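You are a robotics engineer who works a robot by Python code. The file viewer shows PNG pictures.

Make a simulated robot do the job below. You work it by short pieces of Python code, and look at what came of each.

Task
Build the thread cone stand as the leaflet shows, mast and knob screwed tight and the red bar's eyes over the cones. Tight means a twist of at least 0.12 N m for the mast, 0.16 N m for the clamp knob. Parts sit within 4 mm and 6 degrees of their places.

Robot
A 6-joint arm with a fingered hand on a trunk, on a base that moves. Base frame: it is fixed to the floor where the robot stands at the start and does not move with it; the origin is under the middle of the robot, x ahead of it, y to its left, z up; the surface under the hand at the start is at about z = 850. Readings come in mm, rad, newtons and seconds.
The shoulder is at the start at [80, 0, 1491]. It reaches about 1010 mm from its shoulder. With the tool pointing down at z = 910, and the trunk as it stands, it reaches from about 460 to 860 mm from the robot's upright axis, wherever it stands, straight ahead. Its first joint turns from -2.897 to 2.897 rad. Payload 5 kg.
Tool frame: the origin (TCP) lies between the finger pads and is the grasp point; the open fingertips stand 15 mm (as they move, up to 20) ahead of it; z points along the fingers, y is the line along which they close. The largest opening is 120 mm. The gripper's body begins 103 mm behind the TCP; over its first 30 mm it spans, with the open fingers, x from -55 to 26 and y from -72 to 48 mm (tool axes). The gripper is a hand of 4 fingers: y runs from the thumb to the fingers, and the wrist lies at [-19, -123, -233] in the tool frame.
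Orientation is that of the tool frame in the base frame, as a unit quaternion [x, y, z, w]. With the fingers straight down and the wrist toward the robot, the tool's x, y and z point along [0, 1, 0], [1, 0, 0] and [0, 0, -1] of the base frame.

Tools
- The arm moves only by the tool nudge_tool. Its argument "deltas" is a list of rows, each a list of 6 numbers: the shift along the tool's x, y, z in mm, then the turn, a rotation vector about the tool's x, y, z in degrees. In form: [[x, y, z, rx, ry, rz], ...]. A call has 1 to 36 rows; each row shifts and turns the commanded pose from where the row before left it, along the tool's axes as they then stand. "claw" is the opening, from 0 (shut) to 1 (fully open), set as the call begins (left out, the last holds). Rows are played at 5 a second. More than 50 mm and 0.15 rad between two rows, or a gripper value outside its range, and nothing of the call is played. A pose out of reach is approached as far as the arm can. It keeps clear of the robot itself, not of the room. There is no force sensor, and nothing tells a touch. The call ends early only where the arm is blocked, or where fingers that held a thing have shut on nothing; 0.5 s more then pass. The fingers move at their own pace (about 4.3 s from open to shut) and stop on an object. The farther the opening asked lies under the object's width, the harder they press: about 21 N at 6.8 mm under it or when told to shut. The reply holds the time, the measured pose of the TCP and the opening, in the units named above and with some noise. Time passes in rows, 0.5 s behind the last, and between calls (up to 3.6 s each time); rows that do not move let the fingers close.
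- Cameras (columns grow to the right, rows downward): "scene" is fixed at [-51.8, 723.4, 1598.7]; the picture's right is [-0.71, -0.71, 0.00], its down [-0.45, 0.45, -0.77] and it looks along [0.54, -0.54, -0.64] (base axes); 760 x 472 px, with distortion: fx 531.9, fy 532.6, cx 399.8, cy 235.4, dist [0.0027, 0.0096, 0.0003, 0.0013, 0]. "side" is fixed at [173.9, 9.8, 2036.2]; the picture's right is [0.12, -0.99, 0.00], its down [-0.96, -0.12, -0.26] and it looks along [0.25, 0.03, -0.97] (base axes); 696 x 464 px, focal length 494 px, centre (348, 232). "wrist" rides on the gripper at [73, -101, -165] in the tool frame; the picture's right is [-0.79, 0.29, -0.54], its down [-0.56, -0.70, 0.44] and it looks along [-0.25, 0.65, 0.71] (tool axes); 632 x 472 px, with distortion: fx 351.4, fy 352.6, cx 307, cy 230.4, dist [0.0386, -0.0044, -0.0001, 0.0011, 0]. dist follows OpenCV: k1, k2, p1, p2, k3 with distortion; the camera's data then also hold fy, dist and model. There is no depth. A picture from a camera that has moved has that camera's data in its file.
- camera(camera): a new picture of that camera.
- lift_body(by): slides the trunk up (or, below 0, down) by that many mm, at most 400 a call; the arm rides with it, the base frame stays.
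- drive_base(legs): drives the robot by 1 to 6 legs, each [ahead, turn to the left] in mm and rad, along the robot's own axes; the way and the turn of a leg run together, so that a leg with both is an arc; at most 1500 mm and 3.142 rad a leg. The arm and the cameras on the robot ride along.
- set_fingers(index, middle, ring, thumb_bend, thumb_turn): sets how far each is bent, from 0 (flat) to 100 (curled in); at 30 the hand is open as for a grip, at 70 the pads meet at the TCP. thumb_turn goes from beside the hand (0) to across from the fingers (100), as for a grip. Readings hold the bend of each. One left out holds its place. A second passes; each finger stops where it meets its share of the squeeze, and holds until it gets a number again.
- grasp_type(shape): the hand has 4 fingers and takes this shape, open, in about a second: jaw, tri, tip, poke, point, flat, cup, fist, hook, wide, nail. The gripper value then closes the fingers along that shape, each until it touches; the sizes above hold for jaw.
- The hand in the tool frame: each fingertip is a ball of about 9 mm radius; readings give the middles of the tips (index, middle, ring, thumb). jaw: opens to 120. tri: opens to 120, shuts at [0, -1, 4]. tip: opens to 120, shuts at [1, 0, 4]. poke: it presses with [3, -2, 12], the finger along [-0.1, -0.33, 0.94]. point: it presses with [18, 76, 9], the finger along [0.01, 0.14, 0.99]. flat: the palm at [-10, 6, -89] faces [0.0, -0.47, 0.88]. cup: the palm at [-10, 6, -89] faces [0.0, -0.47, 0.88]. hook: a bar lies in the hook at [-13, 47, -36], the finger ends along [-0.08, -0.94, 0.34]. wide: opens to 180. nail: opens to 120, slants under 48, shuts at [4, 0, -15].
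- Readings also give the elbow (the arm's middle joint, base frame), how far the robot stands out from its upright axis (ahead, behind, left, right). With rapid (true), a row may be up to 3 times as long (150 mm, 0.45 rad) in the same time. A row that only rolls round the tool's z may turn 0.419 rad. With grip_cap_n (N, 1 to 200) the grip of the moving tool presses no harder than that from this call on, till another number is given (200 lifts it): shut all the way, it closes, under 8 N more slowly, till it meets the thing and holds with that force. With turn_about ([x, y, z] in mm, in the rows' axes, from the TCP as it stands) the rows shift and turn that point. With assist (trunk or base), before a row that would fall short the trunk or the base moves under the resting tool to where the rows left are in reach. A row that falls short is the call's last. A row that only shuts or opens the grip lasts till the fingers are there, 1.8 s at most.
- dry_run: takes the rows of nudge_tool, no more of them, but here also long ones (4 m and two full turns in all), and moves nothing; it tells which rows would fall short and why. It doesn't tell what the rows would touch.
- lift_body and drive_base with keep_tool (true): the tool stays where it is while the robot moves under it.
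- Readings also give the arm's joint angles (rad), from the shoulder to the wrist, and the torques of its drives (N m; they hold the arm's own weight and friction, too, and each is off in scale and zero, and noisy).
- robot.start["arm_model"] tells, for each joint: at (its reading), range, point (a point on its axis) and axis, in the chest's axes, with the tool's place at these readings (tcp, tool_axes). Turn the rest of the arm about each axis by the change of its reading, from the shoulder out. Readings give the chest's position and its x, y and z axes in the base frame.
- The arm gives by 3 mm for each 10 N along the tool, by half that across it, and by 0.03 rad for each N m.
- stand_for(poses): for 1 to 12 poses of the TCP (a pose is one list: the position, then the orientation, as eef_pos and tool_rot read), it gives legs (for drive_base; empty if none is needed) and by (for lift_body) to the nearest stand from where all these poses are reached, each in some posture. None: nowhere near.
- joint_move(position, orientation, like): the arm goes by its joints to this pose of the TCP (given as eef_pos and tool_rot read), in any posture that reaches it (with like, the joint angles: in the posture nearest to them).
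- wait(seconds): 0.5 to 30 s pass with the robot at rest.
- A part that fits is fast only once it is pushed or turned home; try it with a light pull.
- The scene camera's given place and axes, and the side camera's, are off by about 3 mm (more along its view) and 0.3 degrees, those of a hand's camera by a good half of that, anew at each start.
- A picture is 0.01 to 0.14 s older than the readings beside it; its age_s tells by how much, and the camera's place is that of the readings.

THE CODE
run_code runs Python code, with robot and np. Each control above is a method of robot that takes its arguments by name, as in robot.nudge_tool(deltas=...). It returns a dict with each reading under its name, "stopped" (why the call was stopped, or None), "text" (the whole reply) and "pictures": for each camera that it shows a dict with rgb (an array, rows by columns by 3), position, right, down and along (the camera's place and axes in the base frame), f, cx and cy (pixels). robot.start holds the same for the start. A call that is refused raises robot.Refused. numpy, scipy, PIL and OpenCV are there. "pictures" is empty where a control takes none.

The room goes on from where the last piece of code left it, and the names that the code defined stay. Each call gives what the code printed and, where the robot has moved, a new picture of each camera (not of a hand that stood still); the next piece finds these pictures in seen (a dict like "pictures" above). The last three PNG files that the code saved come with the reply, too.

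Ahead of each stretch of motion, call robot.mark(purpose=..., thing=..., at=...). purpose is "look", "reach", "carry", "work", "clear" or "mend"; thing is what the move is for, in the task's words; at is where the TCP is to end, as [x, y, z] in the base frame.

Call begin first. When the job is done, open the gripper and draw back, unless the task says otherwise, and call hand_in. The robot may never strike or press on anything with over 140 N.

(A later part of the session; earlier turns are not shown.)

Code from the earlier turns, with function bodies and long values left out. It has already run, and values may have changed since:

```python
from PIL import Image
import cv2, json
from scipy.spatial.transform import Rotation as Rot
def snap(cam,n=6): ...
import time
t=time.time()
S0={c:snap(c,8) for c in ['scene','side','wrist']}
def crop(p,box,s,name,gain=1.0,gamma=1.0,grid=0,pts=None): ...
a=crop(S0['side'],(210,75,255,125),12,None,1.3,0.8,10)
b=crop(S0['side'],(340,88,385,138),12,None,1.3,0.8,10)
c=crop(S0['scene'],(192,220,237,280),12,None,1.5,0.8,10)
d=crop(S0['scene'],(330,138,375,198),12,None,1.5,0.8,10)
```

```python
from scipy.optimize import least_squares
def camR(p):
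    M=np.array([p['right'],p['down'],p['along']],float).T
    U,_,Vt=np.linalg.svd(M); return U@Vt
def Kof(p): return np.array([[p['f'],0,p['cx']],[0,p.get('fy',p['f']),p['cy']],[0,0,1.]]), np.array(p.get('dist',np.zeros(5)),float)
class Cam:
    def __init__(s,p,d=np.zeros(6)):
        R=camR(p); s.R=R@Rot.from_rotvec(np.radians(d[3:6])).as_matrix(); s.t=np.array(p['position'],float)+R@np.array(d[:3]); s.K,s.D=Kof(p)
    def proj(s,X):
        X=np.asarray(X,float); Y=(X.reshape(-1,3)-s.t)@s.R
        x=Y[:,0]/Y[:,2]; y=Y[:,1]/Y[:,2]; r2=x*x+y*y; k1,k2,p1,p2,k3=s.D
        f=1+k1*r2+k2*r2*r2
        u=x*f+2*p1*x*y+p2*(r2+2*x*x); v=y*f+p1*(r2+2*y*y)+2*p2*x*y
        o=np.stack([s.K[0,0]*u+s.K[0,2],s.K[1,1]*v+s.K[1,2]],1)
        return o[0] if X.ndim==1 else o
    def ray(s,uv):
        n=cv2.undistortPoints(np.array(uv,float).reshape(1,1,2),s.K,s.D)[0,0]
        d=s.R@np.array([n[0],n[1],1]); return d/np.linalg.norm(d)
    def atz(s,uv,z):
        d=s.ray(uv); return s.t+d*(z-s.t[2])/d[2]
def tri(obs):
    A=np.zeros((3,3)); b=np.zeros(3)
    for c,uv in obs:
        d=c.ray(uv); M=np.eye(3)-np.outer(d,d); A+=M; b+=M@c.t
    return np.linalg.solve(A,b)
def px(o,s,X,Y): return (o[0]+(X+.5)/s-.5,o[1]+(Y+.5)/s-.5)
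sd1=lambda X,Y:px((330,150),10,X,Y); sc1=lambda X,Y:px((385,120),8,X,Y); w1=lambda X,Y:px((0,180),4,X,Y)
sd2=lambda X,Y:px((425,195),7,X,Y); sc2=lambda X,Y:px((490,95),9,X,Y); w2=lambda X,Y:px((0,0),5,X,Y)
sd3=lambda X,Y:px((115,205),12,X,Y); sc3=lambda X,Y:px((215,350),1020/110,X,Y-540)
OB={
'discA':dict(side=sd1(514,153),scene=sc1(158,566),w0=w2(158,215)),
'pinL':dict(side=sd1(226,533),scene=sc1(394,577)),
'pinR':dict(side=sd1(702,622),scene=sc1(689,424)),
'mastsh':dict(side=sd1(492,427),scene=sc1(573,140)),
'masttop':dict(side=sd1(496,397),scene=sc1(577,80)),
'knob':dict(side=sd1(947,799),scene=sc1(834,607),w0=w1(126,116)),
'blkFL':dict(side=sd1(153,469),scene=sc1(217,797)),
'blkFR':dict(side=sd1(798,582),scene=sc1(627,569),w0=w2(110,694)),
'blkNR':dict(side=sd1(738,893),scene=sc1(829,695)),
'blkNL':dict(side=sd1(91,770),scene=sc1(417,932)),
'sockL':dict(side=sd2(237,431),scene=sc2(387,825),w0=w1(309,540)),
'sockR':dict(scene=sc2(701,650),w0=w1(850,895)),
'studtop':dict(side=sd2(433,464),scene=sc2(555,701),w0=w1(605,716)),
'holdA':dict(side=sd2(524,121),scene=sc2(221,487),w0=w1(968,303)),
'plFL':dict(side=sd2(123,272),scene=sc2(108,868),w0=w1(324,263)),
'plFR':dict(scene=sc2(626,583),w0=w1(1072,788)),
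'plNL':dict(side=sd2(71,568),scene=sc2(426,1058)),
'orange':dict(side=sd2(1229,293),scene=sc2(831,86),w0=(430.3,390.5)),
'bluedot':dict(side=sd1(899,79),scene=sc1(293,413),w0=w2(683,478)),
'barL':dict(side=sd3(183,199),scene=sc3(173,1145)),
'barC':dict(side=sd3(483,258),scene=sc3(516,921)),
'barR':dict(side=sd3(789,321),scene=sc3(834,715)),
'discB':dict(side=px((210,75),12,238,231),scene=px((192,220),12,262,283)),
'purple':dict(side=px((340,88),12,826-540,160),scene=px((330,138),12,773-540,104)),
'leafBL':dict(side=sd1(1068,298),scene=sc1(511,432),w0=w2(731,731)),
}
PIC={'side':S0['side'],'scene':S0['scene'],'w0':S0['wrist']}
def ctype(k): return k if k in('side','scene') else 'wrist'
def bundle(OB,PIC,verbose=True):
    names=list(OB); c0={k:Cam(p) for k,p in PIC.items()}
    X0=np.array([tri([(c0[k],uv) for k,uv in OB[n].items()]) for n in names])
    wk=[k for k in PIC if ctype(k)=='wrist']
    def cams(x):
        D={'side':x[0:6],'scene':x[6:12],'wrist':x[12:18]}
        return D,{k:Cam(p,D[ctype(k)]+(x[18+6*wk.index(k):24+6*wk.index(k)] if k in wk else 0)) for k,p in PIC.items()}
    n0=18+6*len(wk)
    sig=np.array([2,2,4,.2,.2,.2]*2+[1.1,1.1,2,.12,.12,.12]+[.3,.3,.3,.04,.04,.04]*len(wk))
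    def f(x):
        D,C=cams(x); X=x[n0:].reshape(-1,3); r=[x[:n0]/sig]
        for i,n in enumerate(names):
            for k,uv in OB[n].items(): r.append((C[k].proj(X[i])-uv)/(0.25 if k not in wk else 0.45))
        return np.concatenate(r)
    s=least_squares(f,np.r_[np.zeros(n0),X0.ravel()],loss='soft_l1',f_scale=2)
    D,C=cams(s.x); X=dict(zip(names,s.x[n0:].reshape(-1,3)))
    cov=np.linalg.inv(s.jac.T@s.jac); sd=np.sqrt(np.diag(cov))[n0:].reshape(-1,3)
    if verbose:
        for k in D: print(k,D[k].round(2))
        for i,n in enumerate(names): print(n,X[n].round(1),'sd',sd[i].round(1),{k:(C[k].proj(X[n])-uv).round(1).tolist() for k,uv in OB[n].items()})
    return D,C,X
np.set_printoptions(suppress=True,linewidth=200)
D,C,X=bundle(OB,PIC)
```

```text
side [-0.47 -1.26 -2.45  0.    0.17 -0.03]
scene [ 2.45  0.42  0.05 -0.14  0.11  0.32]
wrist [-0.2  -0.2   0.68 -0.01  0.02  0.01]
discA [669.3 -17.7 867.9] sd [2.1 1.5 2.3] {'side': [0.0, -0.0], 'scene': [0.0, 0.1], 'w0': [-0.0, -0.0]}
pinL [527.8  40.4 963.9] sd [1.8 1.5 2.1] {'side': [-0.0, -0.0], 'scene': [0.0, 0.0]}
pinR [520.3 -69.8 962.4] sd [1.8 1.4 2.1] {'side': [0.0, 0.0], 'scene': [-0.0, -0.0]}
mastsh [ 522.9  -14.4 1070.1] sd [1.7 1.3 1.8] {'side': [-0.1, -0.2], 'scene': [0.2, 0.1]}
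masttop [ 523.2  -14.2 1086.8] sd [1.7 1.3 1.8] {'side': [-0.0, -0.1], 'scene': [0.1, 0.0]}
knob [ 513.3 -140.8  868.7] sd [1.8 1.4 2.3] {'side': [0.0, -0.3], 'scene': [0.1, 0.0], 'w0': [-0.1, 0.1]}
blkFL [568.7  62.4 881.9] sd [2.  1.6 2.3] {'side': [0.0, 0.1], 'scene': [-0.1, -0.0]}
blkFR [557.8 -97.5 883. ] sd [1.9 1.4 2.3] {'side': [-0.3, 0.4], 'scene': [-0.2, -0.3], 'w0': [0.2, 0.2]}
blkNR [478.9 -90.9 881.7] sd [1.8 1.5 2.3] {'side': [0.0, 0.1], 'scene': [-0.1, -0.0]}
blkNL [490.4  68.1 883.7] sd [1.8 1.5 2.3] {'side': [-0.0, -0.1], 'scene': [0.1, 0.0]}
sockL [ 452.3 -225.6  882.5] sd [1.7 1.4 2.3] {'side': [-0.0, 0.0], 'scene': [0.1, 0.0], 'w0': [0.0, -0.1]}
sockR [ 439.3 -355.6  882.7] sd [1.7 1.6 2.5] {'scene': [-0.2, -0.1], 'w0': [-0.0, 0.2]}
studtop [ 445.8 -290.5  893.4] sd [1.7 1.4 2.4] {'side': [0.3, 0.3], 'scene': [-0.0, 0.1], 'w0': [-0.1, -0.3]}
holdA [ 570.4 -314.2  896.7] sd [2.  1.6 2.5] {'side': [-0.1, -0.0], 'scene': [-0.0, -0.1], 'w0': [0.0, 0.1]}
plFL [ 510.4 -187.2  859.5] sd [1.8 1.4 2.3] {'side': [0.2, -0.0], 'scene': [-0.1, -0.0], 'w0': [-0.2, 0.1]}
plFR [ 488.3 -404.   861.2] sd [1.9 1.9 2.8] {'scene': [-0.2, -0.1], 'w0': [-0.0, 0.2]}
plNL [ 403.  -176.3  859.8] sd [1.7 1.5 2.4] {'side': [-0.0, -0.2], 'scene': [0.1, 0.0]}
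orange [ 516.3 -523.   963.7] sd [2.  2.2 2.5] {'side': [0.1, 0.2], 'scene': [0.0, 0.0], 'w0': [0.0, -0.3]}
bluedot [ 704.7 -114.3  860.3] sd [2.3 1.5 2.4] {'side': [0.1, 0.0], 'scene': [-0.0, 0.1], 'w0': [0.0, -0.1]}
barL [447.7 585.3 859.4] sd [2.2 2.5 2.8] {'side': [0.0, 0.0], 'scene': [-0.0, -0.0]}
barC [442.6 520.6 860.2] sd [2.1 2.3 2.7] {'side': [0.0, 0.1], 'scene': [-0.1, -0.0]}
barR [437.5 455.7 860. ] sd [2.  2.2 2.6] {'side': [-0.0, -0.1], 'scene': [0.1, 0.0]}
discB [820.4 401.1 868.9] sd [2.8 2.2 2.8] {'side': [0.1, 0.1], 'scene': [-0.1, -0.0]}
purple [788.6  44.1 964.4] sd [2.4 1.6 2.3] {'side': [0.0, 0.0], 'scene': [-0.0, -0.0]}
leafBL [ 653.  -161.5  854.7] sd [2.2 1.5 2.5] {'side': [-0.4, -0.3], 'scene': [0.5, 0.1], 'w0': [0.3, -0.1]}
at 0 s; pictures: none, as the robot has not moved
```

```python
AM=robot.start['arm_model']
q0=np.array(AM['at']); PT=np.array(AM['point']); AX=np.array(AM['axis']); RG=np.array(AM['range'])
T0=np.array(AM['tcp']); R0=np.array(AM['tool_axes']).T
U,_,Vt=np.linalg.svd(R0); R0=U@Vt
JI=[0,1,3,4,5,6]
def fk(q,full=False):
    R=np.eye(3); t=np.zeros(3); pts=[]; axs=[]
    for i in JI:
        a=AX[i]/np.linalg.norm(AX[i]); pts.append(R@PT[i]+t); axs.append(R@a)
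        Ri=Rot.from_rotvec(a*(q[i]-q0[i])).as_matrix(); ti=PT[i]-Ri@PT[i]
        t=R@ti+t; R=R@Ri
    p=R@T0+t; Rt=R@R0
    return (p,Rt,np.array(pts),np.array(axs)) if full else (p,Rt)
def jac(q):
    p,R,pts,axs=fk(q,True)
    return np.vstack([np.cross(axs,p-pts).T,axs.T])
CH=np.array([0.6,0.2,1491.3]); CHR=np.eye(3)
def ik(p,R,q,ch=None,chr=None):
    ch=CH if ch is None else ch; chr=CHR if chr is None else chr
    q=np.array(q,float); p=chr.T@(np.array(p)-ch); R=chr.T@R
    for it in range(60):
        pp,RR=fk(q); e=np.r_[p-pp,200*Rot.from_matrix(R@RR.T).as_rotvec()]
        if np.linalg.norm(e)<0.02: break
        J=jac(q); J[3:]*=200
        dq=np.linalg.solve(J.T@J+4*np.eye(6),J.T@e); m=np.abs(dq).max()
        if m>0.3: dq*=0.3/m
        q[JI]+=dq; q=np.clip(q,RG[:,0],RG[:,1])
    return q,np.linalg.norm(e)
RD=np.array([[0,1,0],[1,0,0],[0,0,-1.]]).T
def Ryaw(a): return Rot.from_euler('z',a,degrees=True).as_matrix()@RD   # a>0: ccw seen from above
def yawrange(p,ch=None,pr=False):
    out=[]
    qs,e=ik(p,Ryaw(0),q0,ch)
    if e>0.5: return None
    for sg in(1,-1):
        q=qs; last=0
        for a in range(0,360,5):
            q,e=ik(p,Ryaw(sg*a),q,ch)
            if pr and (a%20==0 or e>0.5): print(sg*a,q.round(2),round(e,1))
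            if e>0.5: break
            last=sg*a
        out.append(last)
    return out
print(yawrange([446,-290,1060],pr=True))
for n,p in dict(knobup=[446,-290,1110],mast=[523,-14,1037],mastup=[523,-14,1100],pinL=[528,40,955],sockL=[452,-226,900],sockR=[439,-356,900],discA=[669,-18,868],discB=[820,401,868],holdA=[570,-314,885],holdB=[440,-455,885],orange=[516,-523,940],purple=[789,44,940],bar=[443,521,865],knob=[513,-141,868]).items():
    print(n,yawrange(p))
```

```text
0 [ 0.91  0.18  0.    2.11  0.51 -1.82 -0.66] 0.0
20 [ 0.94  0.27  0.    1.98  0.67 -1.95 -0.93] 0.0
30 [ 0.94  0.32  0.    1.91  0.73 -2.01 -1.07] 5.1
0 [ 0.91  0.18  0.    2.11  0.51 -1.82 -0.66] 0.0
-20 [ 0.83  0.11  0.    2.2   0.29 -1.72 -0.35] 0.0
-40 [ 0.72  0.08  0.    2.25  0.01 -1.68 -0.01] 0.0
-60 [ 0.59  0.08  0.    2.24 -0.27 -1.72  0.33] 0.0
-80 [ 0.49  0.13  0.    2.18 -0.51 -1.84  0.65] 0.0
-100 [ 0.42  0.2   0.    2.08 -0.69 -1.99  0.94] 0.0
-105 [ 0.41  0.23  0.    2.05 -0.73 -2.01  1.  ] 8.5
[25, -100]
knobup [10, -85]
mast [65, -65]
mastup [45, -45]
pinL [95, -80]
sockL [75, -130]
sockR [85, -155]
discA [95, -120]
discB None
holdA [75, -160]
holdB [55, -180]
orange [25, -140]
purple [65, -75]
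bar [130, -40]
knob [105, -130]
at 0 s; pictures: none, as the robot has not moved
```

```python
sdA=lambda X,Y:px((430,60),5,X,Y); scA=lambda X,Y:px((400,10),5,X,Y)
TL=tri([(C['side'],sdA(191,48)),(C['scene'],scA(62,220))]); TR=tri([(C['side'],sdA(1200,222)),(C['scene'],scA(626,30))])
BL=X['leafBL']; BR=tri([(C['side'],sdA(862,746)),(C['scene'],scA(765,548))])
print(TL,TR,BL,BR)
def rect(p,c,W=1400,H=1000):
    u,v=np.meshgrid(np.linspace(0,1,W),np.linspace(0,1,H))
    Q=(TL[None,None]*(1-u[...,None])+TR*u[...,None])*(1-v[...,None])+(BL*(1-u[...,None])+BR*u[...,None])*v[...,None]
    uv=c.proj(Q.reshape(-1,3)).reshape(H,W,2).astype(np.float32)
    return np.clip(cv2.remap(p['rgbf']*1.45,uv[...,0],uv[...,1],cv2.INTER_CUBIC),0,255).astype(np.uint8)
Image.fromarray(rect(S0['side'],C['side'])).save('a.png')
Image.fromarray(rect(S0['wrist'],C['w0'])).save('b.png')
```

```text
[ 798.90088375 -172.08034448 1119.58149382] [ 772.30961794 -594.85848481 1114.7974856 ] [ 653.02510594 -161.49361103  854.68988433] [ 620.5177867  -579.43807569  861.26367518]
at 0 s; pictures: a.png, b.png
```

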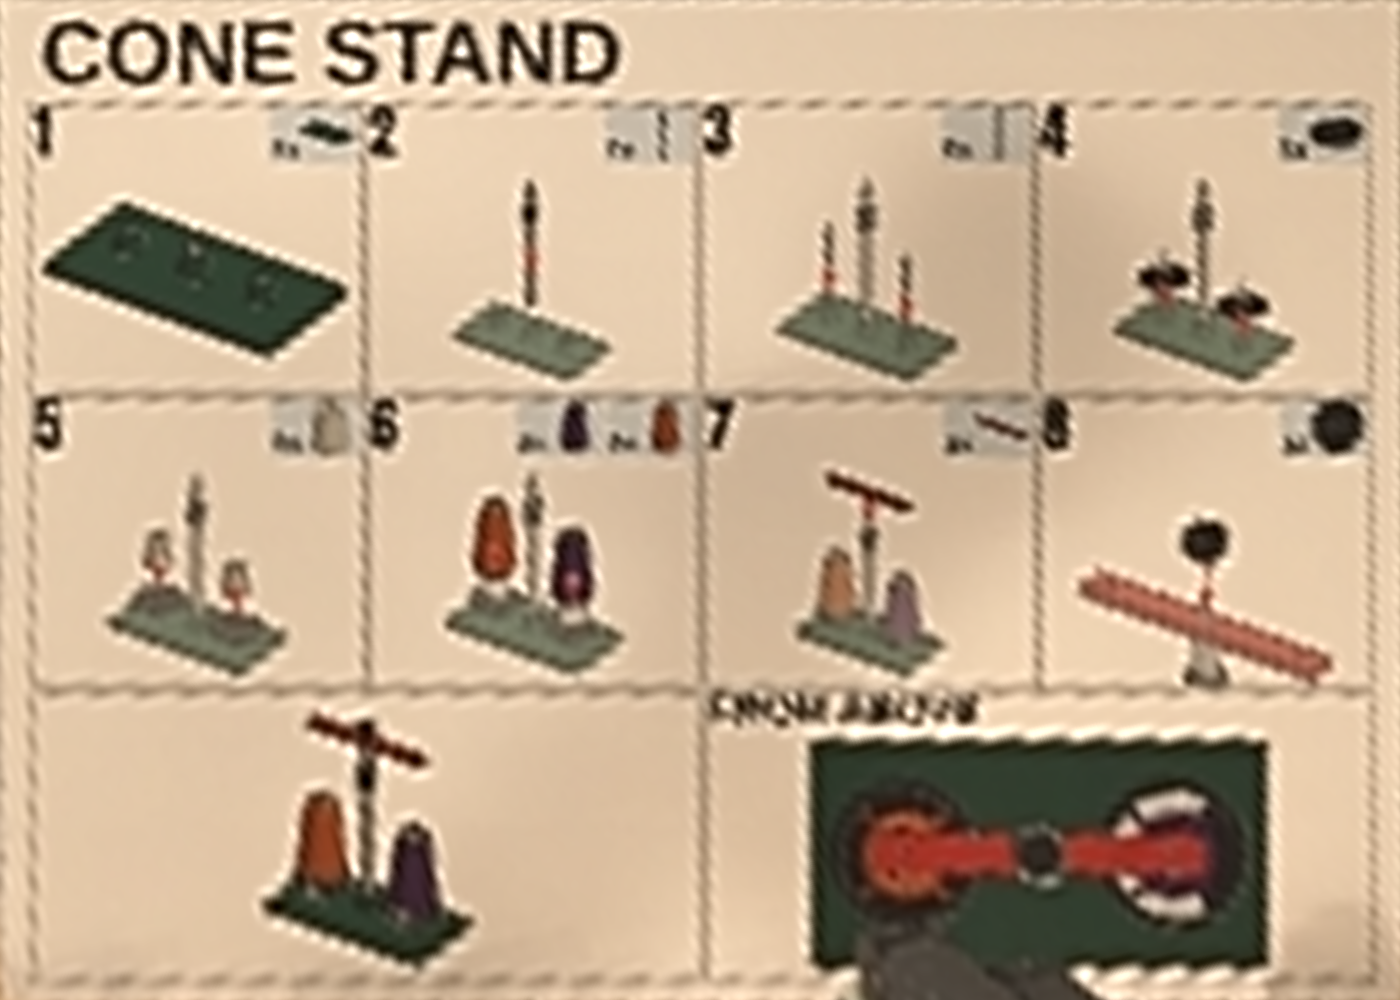

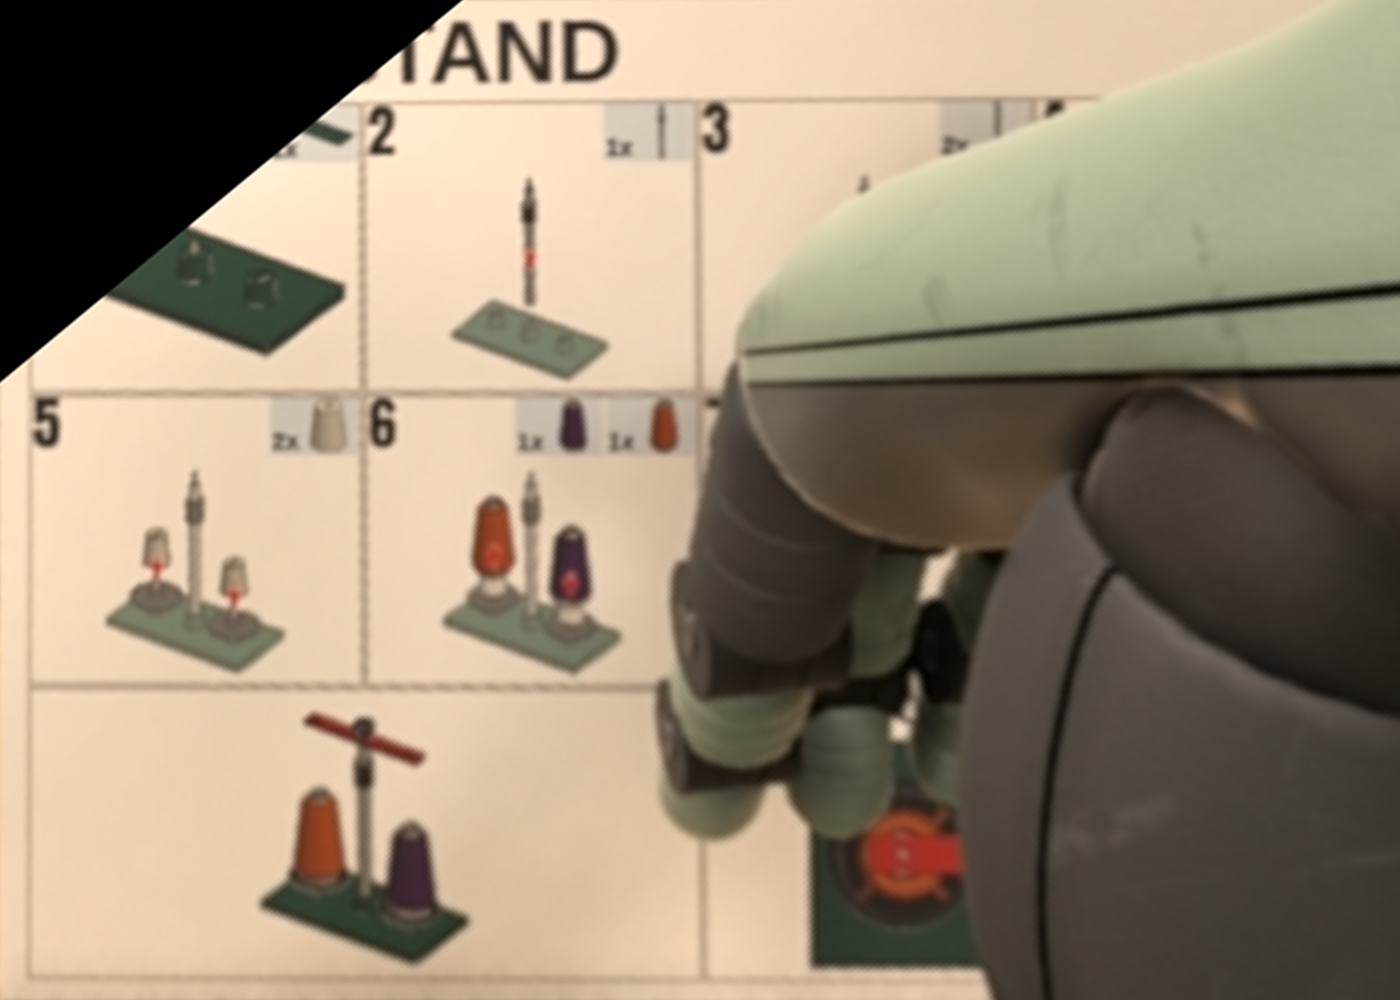

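```python
for i in range(4):
    p=robot.camera(camera='wrist')['pictures']['wrist']; print(p['position'],p['right'],p['along'])
p=S0['wrist']; Rc=camR(p)
print('cam in tool',RD.T@(p['position']-np.array(robot.start['eef_pos'])),RD.T@Rc)
for dz in(0,70):
    ch=CH+[0,0,dz]
    print(dz,{n:yawrange(p,ch) for n,p in dict(m=[446,-290,1060],knobup=[446,-290,1112],mast=[523,-14,1037],mastup=[523,-14,1100],discA=[669,-18,868],orange=[516,-523,940],purple=[789,44,940],bar=[443,521,865],holdB=[440,-455,885]).items()})
for dz in(-150,-200,-250,-300):
    print(dz,yawrange([820,401,868],CH+[0,0,dz]),[round(ik([820,401,868],Ryaw(a),[-0.5,1,0,0.8,0,-.5,0],CH+[0,0,dz])[1],1) for a in (0,10,20,30)])
def circ(c,r,n=40): 
    a=np.linspace(0,2*np.pi,n,endpoint=False); return np.array(c,float)+np.c_[r*np.cos(a),r*np.sin(a),0*a]
m=[523.1,-14.4]
pts=np.vstack([circ(m+[1044],11.5),circ(m+[1010],11.5),circ(m+[1070],7),circ(m+[1087],3),circ(m+[883],7),circ([527.8,40.4,963],4),circ([527.8,40.4,883],4),circ([520.3,-69.8,963],4),circ([520.3,-69.8,883],4),circ([669.3,-17.7,868],11),circ([669.3,-17.7,856],11),circ([669.3,-17.7,856],36,80),circ([513.3,-140.8,868],13),circ([513.3,-140.8,853],9)])
crop(S0['scene'],(385,120,515,255),8,'a.png',1.5,0.8,0,C['scene'].proj(pts))
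crop(S0['side'],(330,150,450,250),10,'b.png',1.3,0.8,0,C['side'].proj(pts))
crop(S0['wrist'],(0,0,200,240),5,'c.png',1.3,0.8,0,C['w0'].proj(pts));
```

```text
[ 367.1 -260.5 1209. ] [ 0.2882 -0.7889  0.5429] [ 0.6535 -0.2523 -0.7136]
[ 367.1 -260.5 1209. ] [ 0.2882 -0.7889  0.5429] [ 0.6535 -0.2523 -0.7136]
[ 367.1 -260.5 1209. ] [ 0.2882 -0.7889  0.5429] [ 0.6535 -0.2523 -0.7136]
[ 367.1 -260.5 1209. ] [ 0.2882 -0.7889  0.5429] [ 0.6535 -0.2523 -0.7136]
cam in tool [  71.8 -100.3 -164.1] [[-0.78884239 -0.56041038 -0.25232499]
 [ 0.28818535 -0.69990142  0.65351909]
 [-0.5428415   0.4428072   0.71361397]]
0 {'m': [25, -100], 'knobup': [10, -85], 'mast': [65, -65], 'mastup': [45, -45], 'discA': [95, -120], 'orange': [25, -140], 'purple': [65, -75], 'bar': [130, -40], 'holdB': [55, -180]}
70 {'m': [45, -115], 'knobup': [30, -105], 'mast': [85, -85], 'mastup': [65, -70], 'discA': [75, -95], 'orange': [5, -125], 'purple': [45, -55], 'bar': [110, -15], 'holdB': [35, -155]}
-150 None [np.float64(20.0), np.float64(8.2), np.float64(5.0), np.float64(8.4)]
-200 [40, 0] [np.float64(0.0), np.float64(0.0), np.float64(0.0), np.float64(0.0)]
-250 [50, -10] [np.float64(0.0), np.float64(0.0), np.float64(0.0), np.float64(0.0)]
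-300 [55, -15] [np.float64(0.0), np.float64(0.0), np.float64(0.0), np.float64(0.0)]
at 0 s; pictures: a.png, b.png, c.png
```

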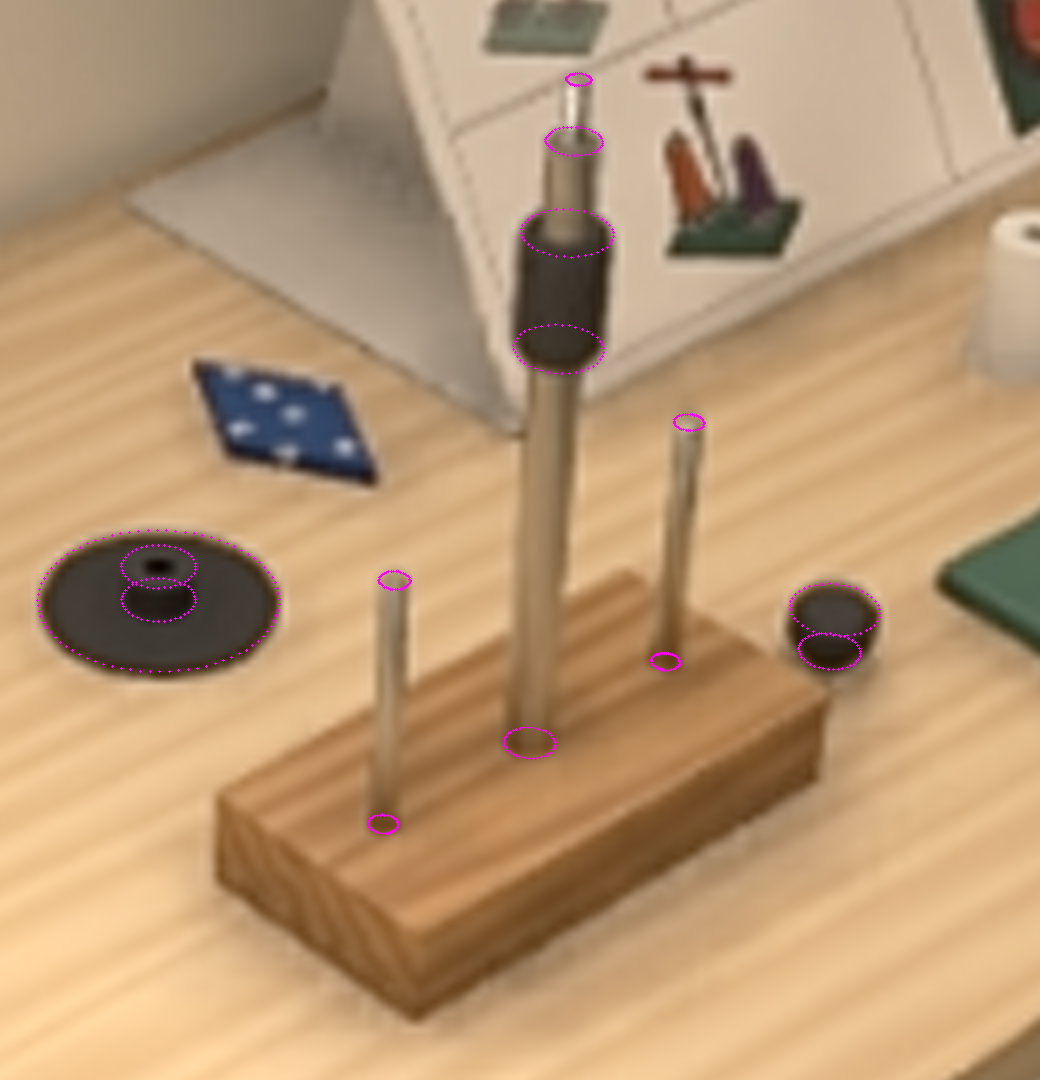

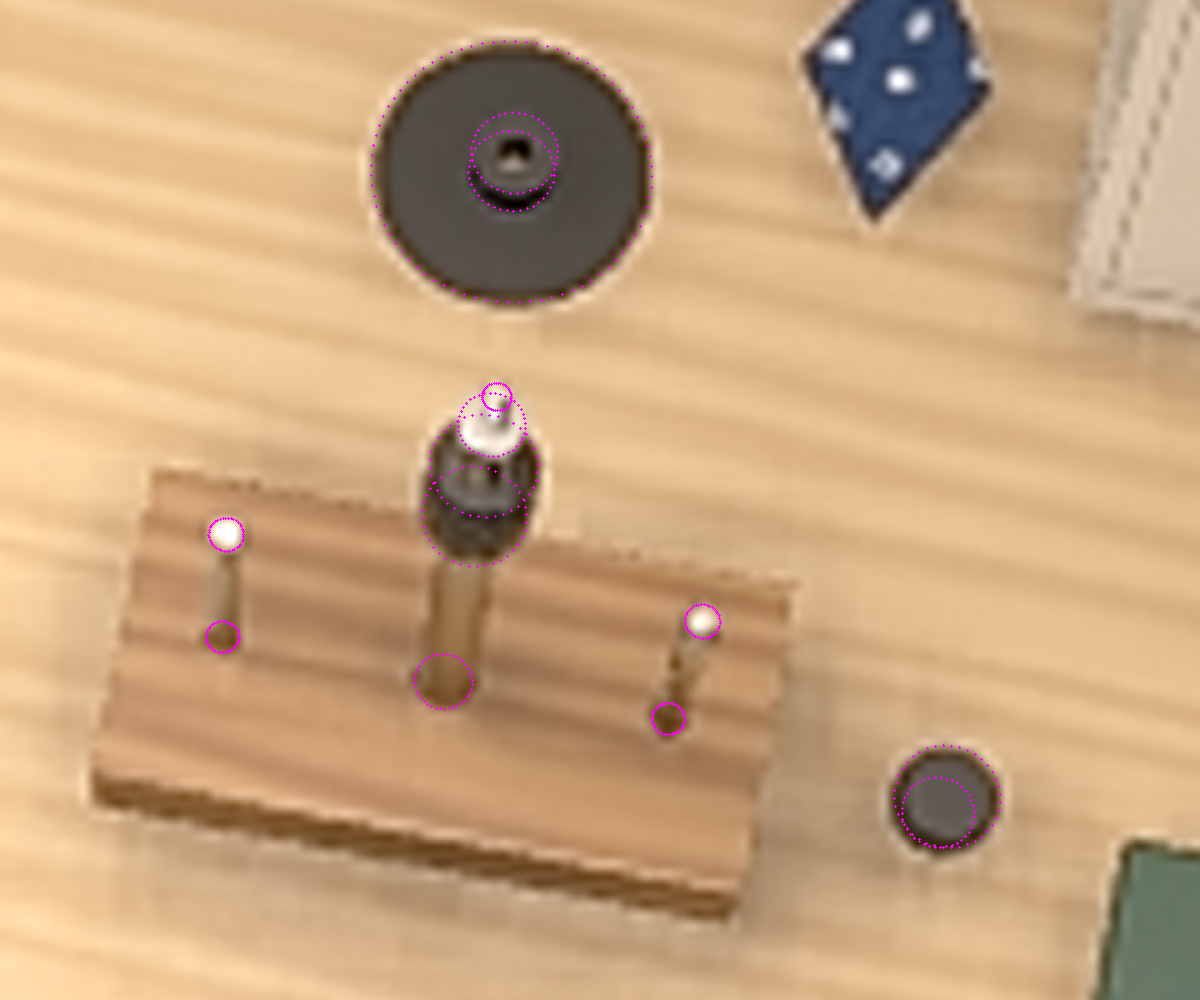

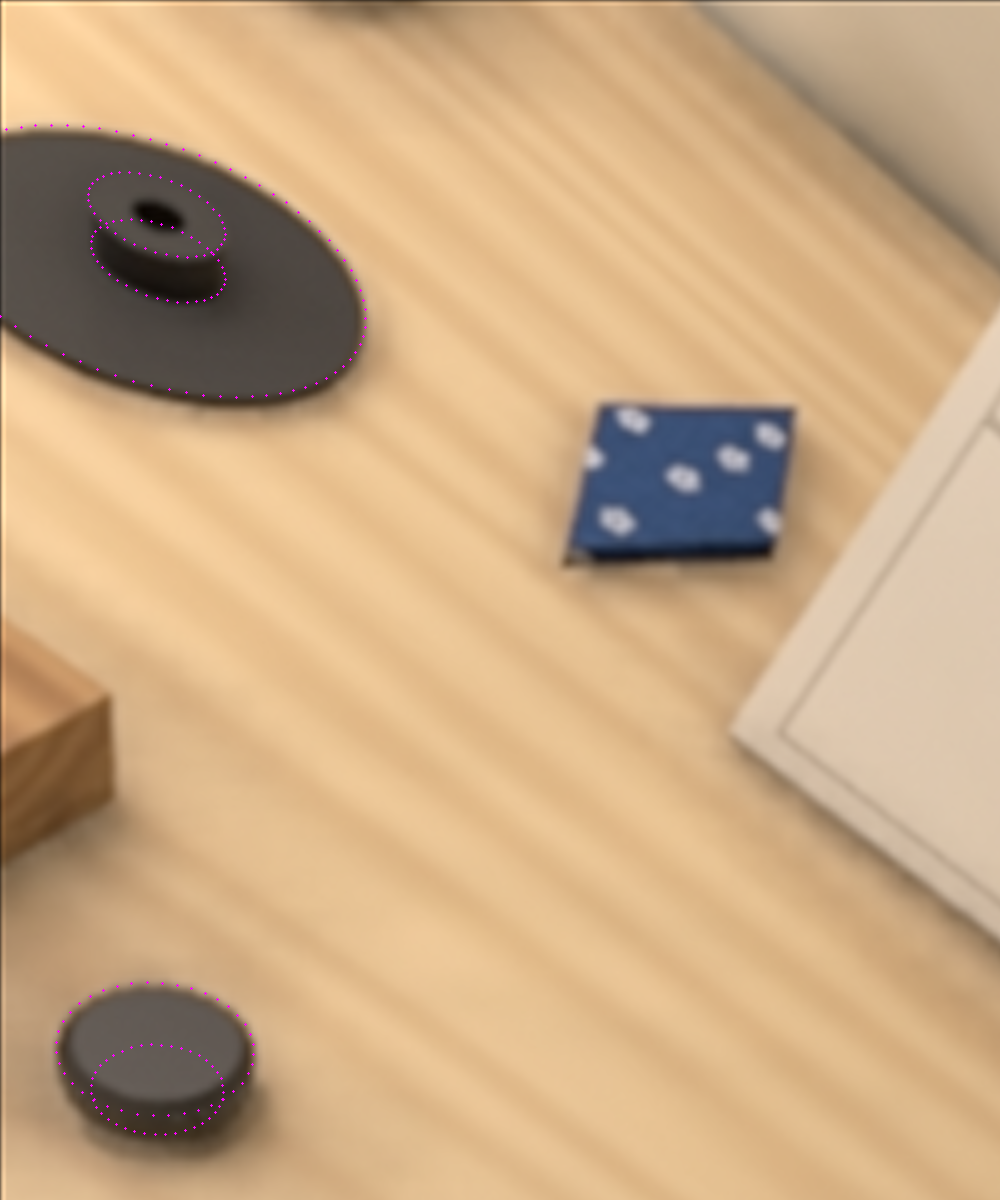

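```python
class St: pass
st=St(); st.p=np.array(robot.start['eef_pos'],float); st.R=RD.copy(); st.r=robot.start; LOG=[]
def yawof(R): return np.degrees(np.arctan2(R[1,1],R[0,1]))
def upd(r,pr=True,tag=''):
    global CH,CHR
    st.r=r; CH=np.array(r['chest position']); CHR=np.array(r['chest axes']).T
    st.mp=np.array(r['eef_pos']); st.mR=Rot.from_quat(r['tool_rot']).as_matrix(); st.q=np.array(r['joint angles']); st.tau=np.array(r['joint torques'])
    LOG.append(dict(tag=tag,p=st.p.copy(),R=st.R.copy(),r={k:v for k,v in r.items() if k not in('pictures','text')}))
    if pr:
        print(tag,'t',r['clock'],'stop:',r['stopped'],'| cmd',st.p.round(1),'yaw %.1f'%yawof(st.R),'err',(st.mp-st.p).round(1),'rot',np.degrees(Rot.from_matrix(st.mR@st.R.T).as_rotvec()).round(2),'w',r['gripper_width'],'ch',CH[2])
        print('    tips',r['fingertips'],'bend',r['bend'],'tau',r['joint torques'])
    return r
def rows_from(poses):
    p,R=st.p,st.R; rows=[]
    for p2,R2 in poses:
        rows.append(np.r_[R.T@(np.array(p2)-p),np.degrees(Rot.from_matrix(R.T@R2).as_rotvec())].round(4).tolist()); p,R=np.array(p2,float),R2
    return rows
def asR(y): return Ryaw(y) if np.isscalar(y) else y
def plan(wps,v=42,w=0.13,acc=14,blend=30,vend=None):
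    # smooth path through waypoints [(p, yaw or R)], corners rounded
    Ps=[st.p]+[np.array(a[0],float) for a in wps]; Rs=[st.R]
    for a in wps: Rs.append(Rs[-1] if a[1] is None else asR(a[1]))
    rv=[np.zeros(3)]
    for i in range(1,len(Rs)): rv.append(Rot.from_matrix(Rs[i]@Rs[0].T).as_rotvec())
    k=v/w; Z=[np.r_[p,k*r] for p,r in zip(Ps,rv)]
    pts=[Z[0]]
    for i in range(1,len(Z)-1):
        a,b,c=Z[i-1],Z[i],Z[i+1]; la,lc=np.linalg.norm(b-a),np.linalg.norm(c-b)
        bl=wps[i-1][2] if len(wps[i-1])>2 else blend
        d=min(bl,la*0.49,lc*0.49); s=b+(a-b)/la*d; e=b+(c-b)/lc*d
        for t in np.linspace(0,1,12): pts.append((1-t)**2*s+2*t*(1-t)*b+t*t*e)
    pts.append(Z[-1]); pts=np.array(pts); dd=np.diff(pts,axis=0)
    L=np.r_[0,np.cumsum(np.maximum(np.linalg.norm(dd[:,:3],axis=1),np.linalg.norm(dd[:,3:],axis=1))+1e-9)]
    n=1
    while True:
        i=np.arange(n); sp=np.minimum(v,np.minimum(acc*(i+0.7),(vend or acc)*(n-i-0.3)))
        if sp.sum()>=L[-1]: break
        n+=1
    s=np.cumsum(sp)/sp.sum()*L[-1]
    Q=np.array([np.interp(s,L,pts[:,j]) for j in range(6)]).T
    return [(z[:3],Rot.from_rotvec(z[3:]/k).as_matrix()@Rs[0]) for z in Q]
def check(poses):
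    q=st.q; mm=9
    for p,R in poses:
        q,e=ik(p,R,q); m=np.minimum(q-RG[:,0],RG[:,1]-q)[JI].min(); mm=min(mm,m)
        if e>0.5: raise RuntimeError('out of reach %s yaw %.0f e %.1f q %s'%(p.round(0),yawof(R),e,q.round(2)))
    return mm
def play(poses,tag='',pr=True,**kw):
    check(poses); rows=rows_from(poses); assert len(rows)<=36,len(rows)
    r=robot.nudge_tool(deltas=rows,**kw); st.p,st.R=np.array(poses[-1][0],float),poses[-1][1]
    upd(r,pr,tag)
    if r['stopped']: print(r['text']); raise RuntimeError('stopped')
    return r
def go(wps,tag='',v=42,w=0.13,acc=14,blend=30,vend=None,**kw): return play(plan(wps,v,w,acc,blend,vend),tag,**kw)
def hold(n=1,tag='',**kw): return play([(st.p,st.R)]*n,tag,**kw)
upd(robot.start)
robot.mark(purpose='reach',thing='mast',at=[523,-14,1034])
z0=CH[2]; r=robot.lift_body(by=70); st.p[2]+=r['chest position'][2]-z0; upd(r); print(r['text'])
r=robot.grasp_type(shape='tri'); upd(r)
r=go([([523,-14,1116],28)],'over mast',claw=0.45); print(r['text']); print({k:{a:b for a,b in v.items() if a!='rgb'} for k,v in r['pictures'].items()})
```

```text
t 0.0 stop: None | cmd [ 467.4 -332.3 1044.9] yaw 0.0 err [0. 0. 0.] rot [0. 0. 0.] w 119.5 ch 1491.3
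    tips [[7.9, 67.8, 4.0], [-14.4, 68.6, 5.1], [-36.2, 70.0, 0.0], [-0.5, -69.2, 2.7]] bend [30.0, 30.0, 30.0, 30.0, 97.0] tau [0.4, 13.48, -0.23, 9.39, 1.29, 0.7, 0.11]
 t 1.4 stop: None | cmd [ 467.4 -332.3 1114.5] yaw 0.0 err [-0.2 -0.4  0.7] rot [0. 0. 0.] w 119.9 ch 1560.9
    tips [[7.9, 67.8, 4.0], [-14.4, 68.6, 5.1], [-36.2, 70.0, 0.0], [-0.2, -69.7, 1.8]] bend [30.0, 30.0, 30.0, 30.0, 97.0] tau [0.3, 13.8, 0.05, 9.69, 1.37, 0.64, 0.15]
clock: 1.4
eef_pos: [467.2, -332.7, 1115.2]
tool_rot: [0.707, 0.707, 0.0, 0.0]
gripper_width: 119.9
shape: jaw
bend: [30.0, 30.0, 30.0, 30.0, 97.0]
fingertips: [[7.9, 67.8, 4.0], [-14.4, 68.6, 5.1], [-36.2, 70.0, 0.0], [-0.2, -69.7, 1.8]]
joint angles: [0.925, 0.264, 0.0, 1.939, 0.51, -1.751, -0.714]
joint torques: [0.3, 13.8, 0.05, 9.69, 1.37, 0.64, 0.15]
elbow: [166.2, -115.8, 1177.4]
trunk travel left (down, up): [-840.0, 0.0]
robot x, y, heading: [0.3, -2.8, 0.004]
stands out: [560.0, 296.0, 338.0, 407.0]
chest position: [-0.3, -0.1, 1560.9]
chest axes: [[1.0, 0.0, -0.0001], [0.0, 1.0, 0.0001], [0.0001, -0.0001, 1.0]]
 t 2.3 stop: None | cmd [ 467.4 -332.3 1114.5] yaw 0.0 err [ 0.7 -1.1 -0. ] rot [0. 0. 0.] w 118.3 ch 1560.9
    tips [[10.8, 68.3, 3.4], [-11.1, 68.8, 6.1], [-33.0, -7.9, -60.3], [-0.2, -69.7, 1.8]] bend [31.0, 30.0, 92.0, 30.0, 97.0] tau [0.22, 13.38, 0.02, 9.35, 1.35, 0.68, 0.06]
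over mast t 5.0 stop: None | cmd [ 523.  -14. 1116.] yaw 28.0 err [1.2 0.7 0.3] rot [-0.14  0.22  0.15] w 54.0 ch 1561.0
    tips [[10.8, 36.2, 5.0], [-10.8, 35.2, 4.7], [-33.3, -8.1, -64.9], [-0.1, -37.7, 3.3]] bend [52.0, 52.0, 95.0, 52.0, 100.0] tau [0.78, 10.43, -0.21, 8.84, 1.15, 0.76, 0.05]
clock: 5.0
eef_pos: [524.2, -13.3, 1116.3]
tool_rot: [0.514, 0.858, -0.002, -0.001]
gripper_width: 54.0
shape: tri
bend: [52.0, 52.0, 95.0, 52.0, 100.0]
fingertips: [[10.8, 36.2, 5.0], [-10.8, 35.2, 4.7], [-33.3, -8.1, -64.9], [-0.1, -37.7, 3.3]]
joint angles: [0.248, 0.087, 0.0, 2.19, 0.422, -1.758, -0.548]
joint torques: [0.78, 10.43, -0.21, 8.84, 1.15, 0.76, 0.05]
elbow: [153.2, -16.8, 1153.7]
joints allow a turn about the tool's z of: [1.571, -0.524]
trunk travel left (down, up): [-840.0, 0.0]
robot x, y, heading: [0.3, -2.8, 0.004]
stands out: [605.0, 296.0, 338.0, 338.0]
chest position: [-0.4, -0.0, 1561.0]
chest axes: [[1.0, 0.0, -0.0001], [0.0, 1.0, 0.0], [0.0001, 0.0, 1.0]]
{}
at 5 s; pictures: scene, wrist, side
```

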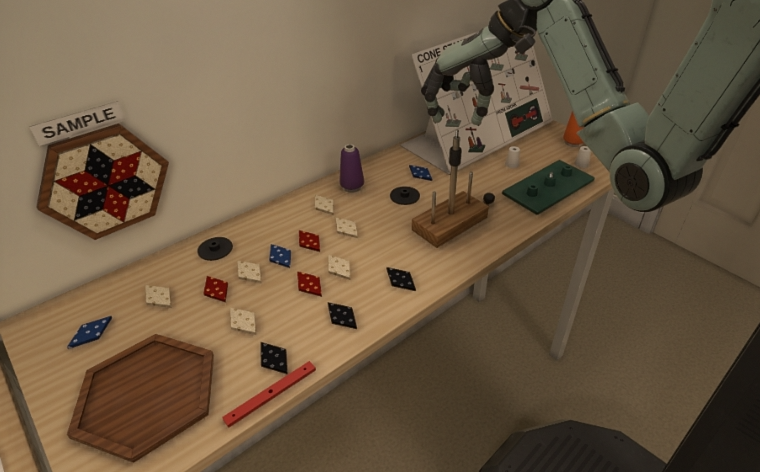

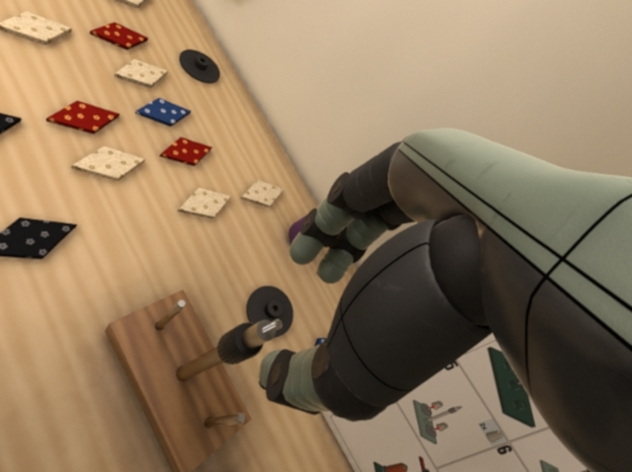

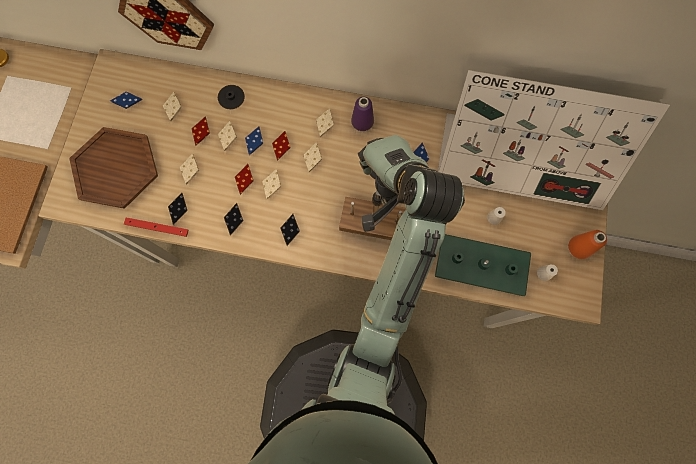

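```python
S1={c:snap(c,6) for c in ['scene','side','wrist']}
p=S1['wrist']; print(p['position'],seen['wrist']['position'])
RCT=RD.T@camR(S0['wrist'])
def toolfromcam(p,off=np.array([72.5,-100.6,-164.6])):
    Rt=camR(p)@RCT.T; return np.array(p['position'])-Rt@off,Rt
tp,tR=toolfromcam(p); print(tp,np.degrees(Rot.from_matrix(tR@st.R.T).as_rotvec()), st.mR.T@(p['position']-st.mp), st.R.T@(p['position']-st.p))
cw=Cam(p,D['wrist'])
pts=np.vstack([circ(m+[1044],11.5),circ(m+[1010],11.5),circ(m+[1070],7),circ(m+[1087],3),circ(m+[883],7),circ([527.8,40.4,963],4),circ([527.8,40.4,883],4),circ([520.3,-69.8,963],4),circ([520.3,-69.8,883],4),circ([669.3,-17.7,868],11),circ([669.3,-17.7,856],36,80)]+[X[k] for k in('blkFL','blkFR','blkNL','discB')])
crop(p,(95,270,315,460),6,'a.png',1.3,0.8,20,cw.proj(pts))
crop(p,(150,30,250,110),8,'b.png',1.3,0.8,20,cw.proj(pts))
crop(S1['side'],(425,195,625,315),7,'c.png',1.3,0.8,10);
```

```text
[ 401.2    2.2 1280.6] [ 401.2    2.2 1280.6]
[ 523.13281146  -14.52590745 1115.30510138] [-0.04958416  0.33207866  0.09441877] [  71.64185572 -101.86859846 -163.87181929] [  71.48538735  -99.93757749 -164.6       ]
at 5 s; pictures: a.png, b.png, c.png
```

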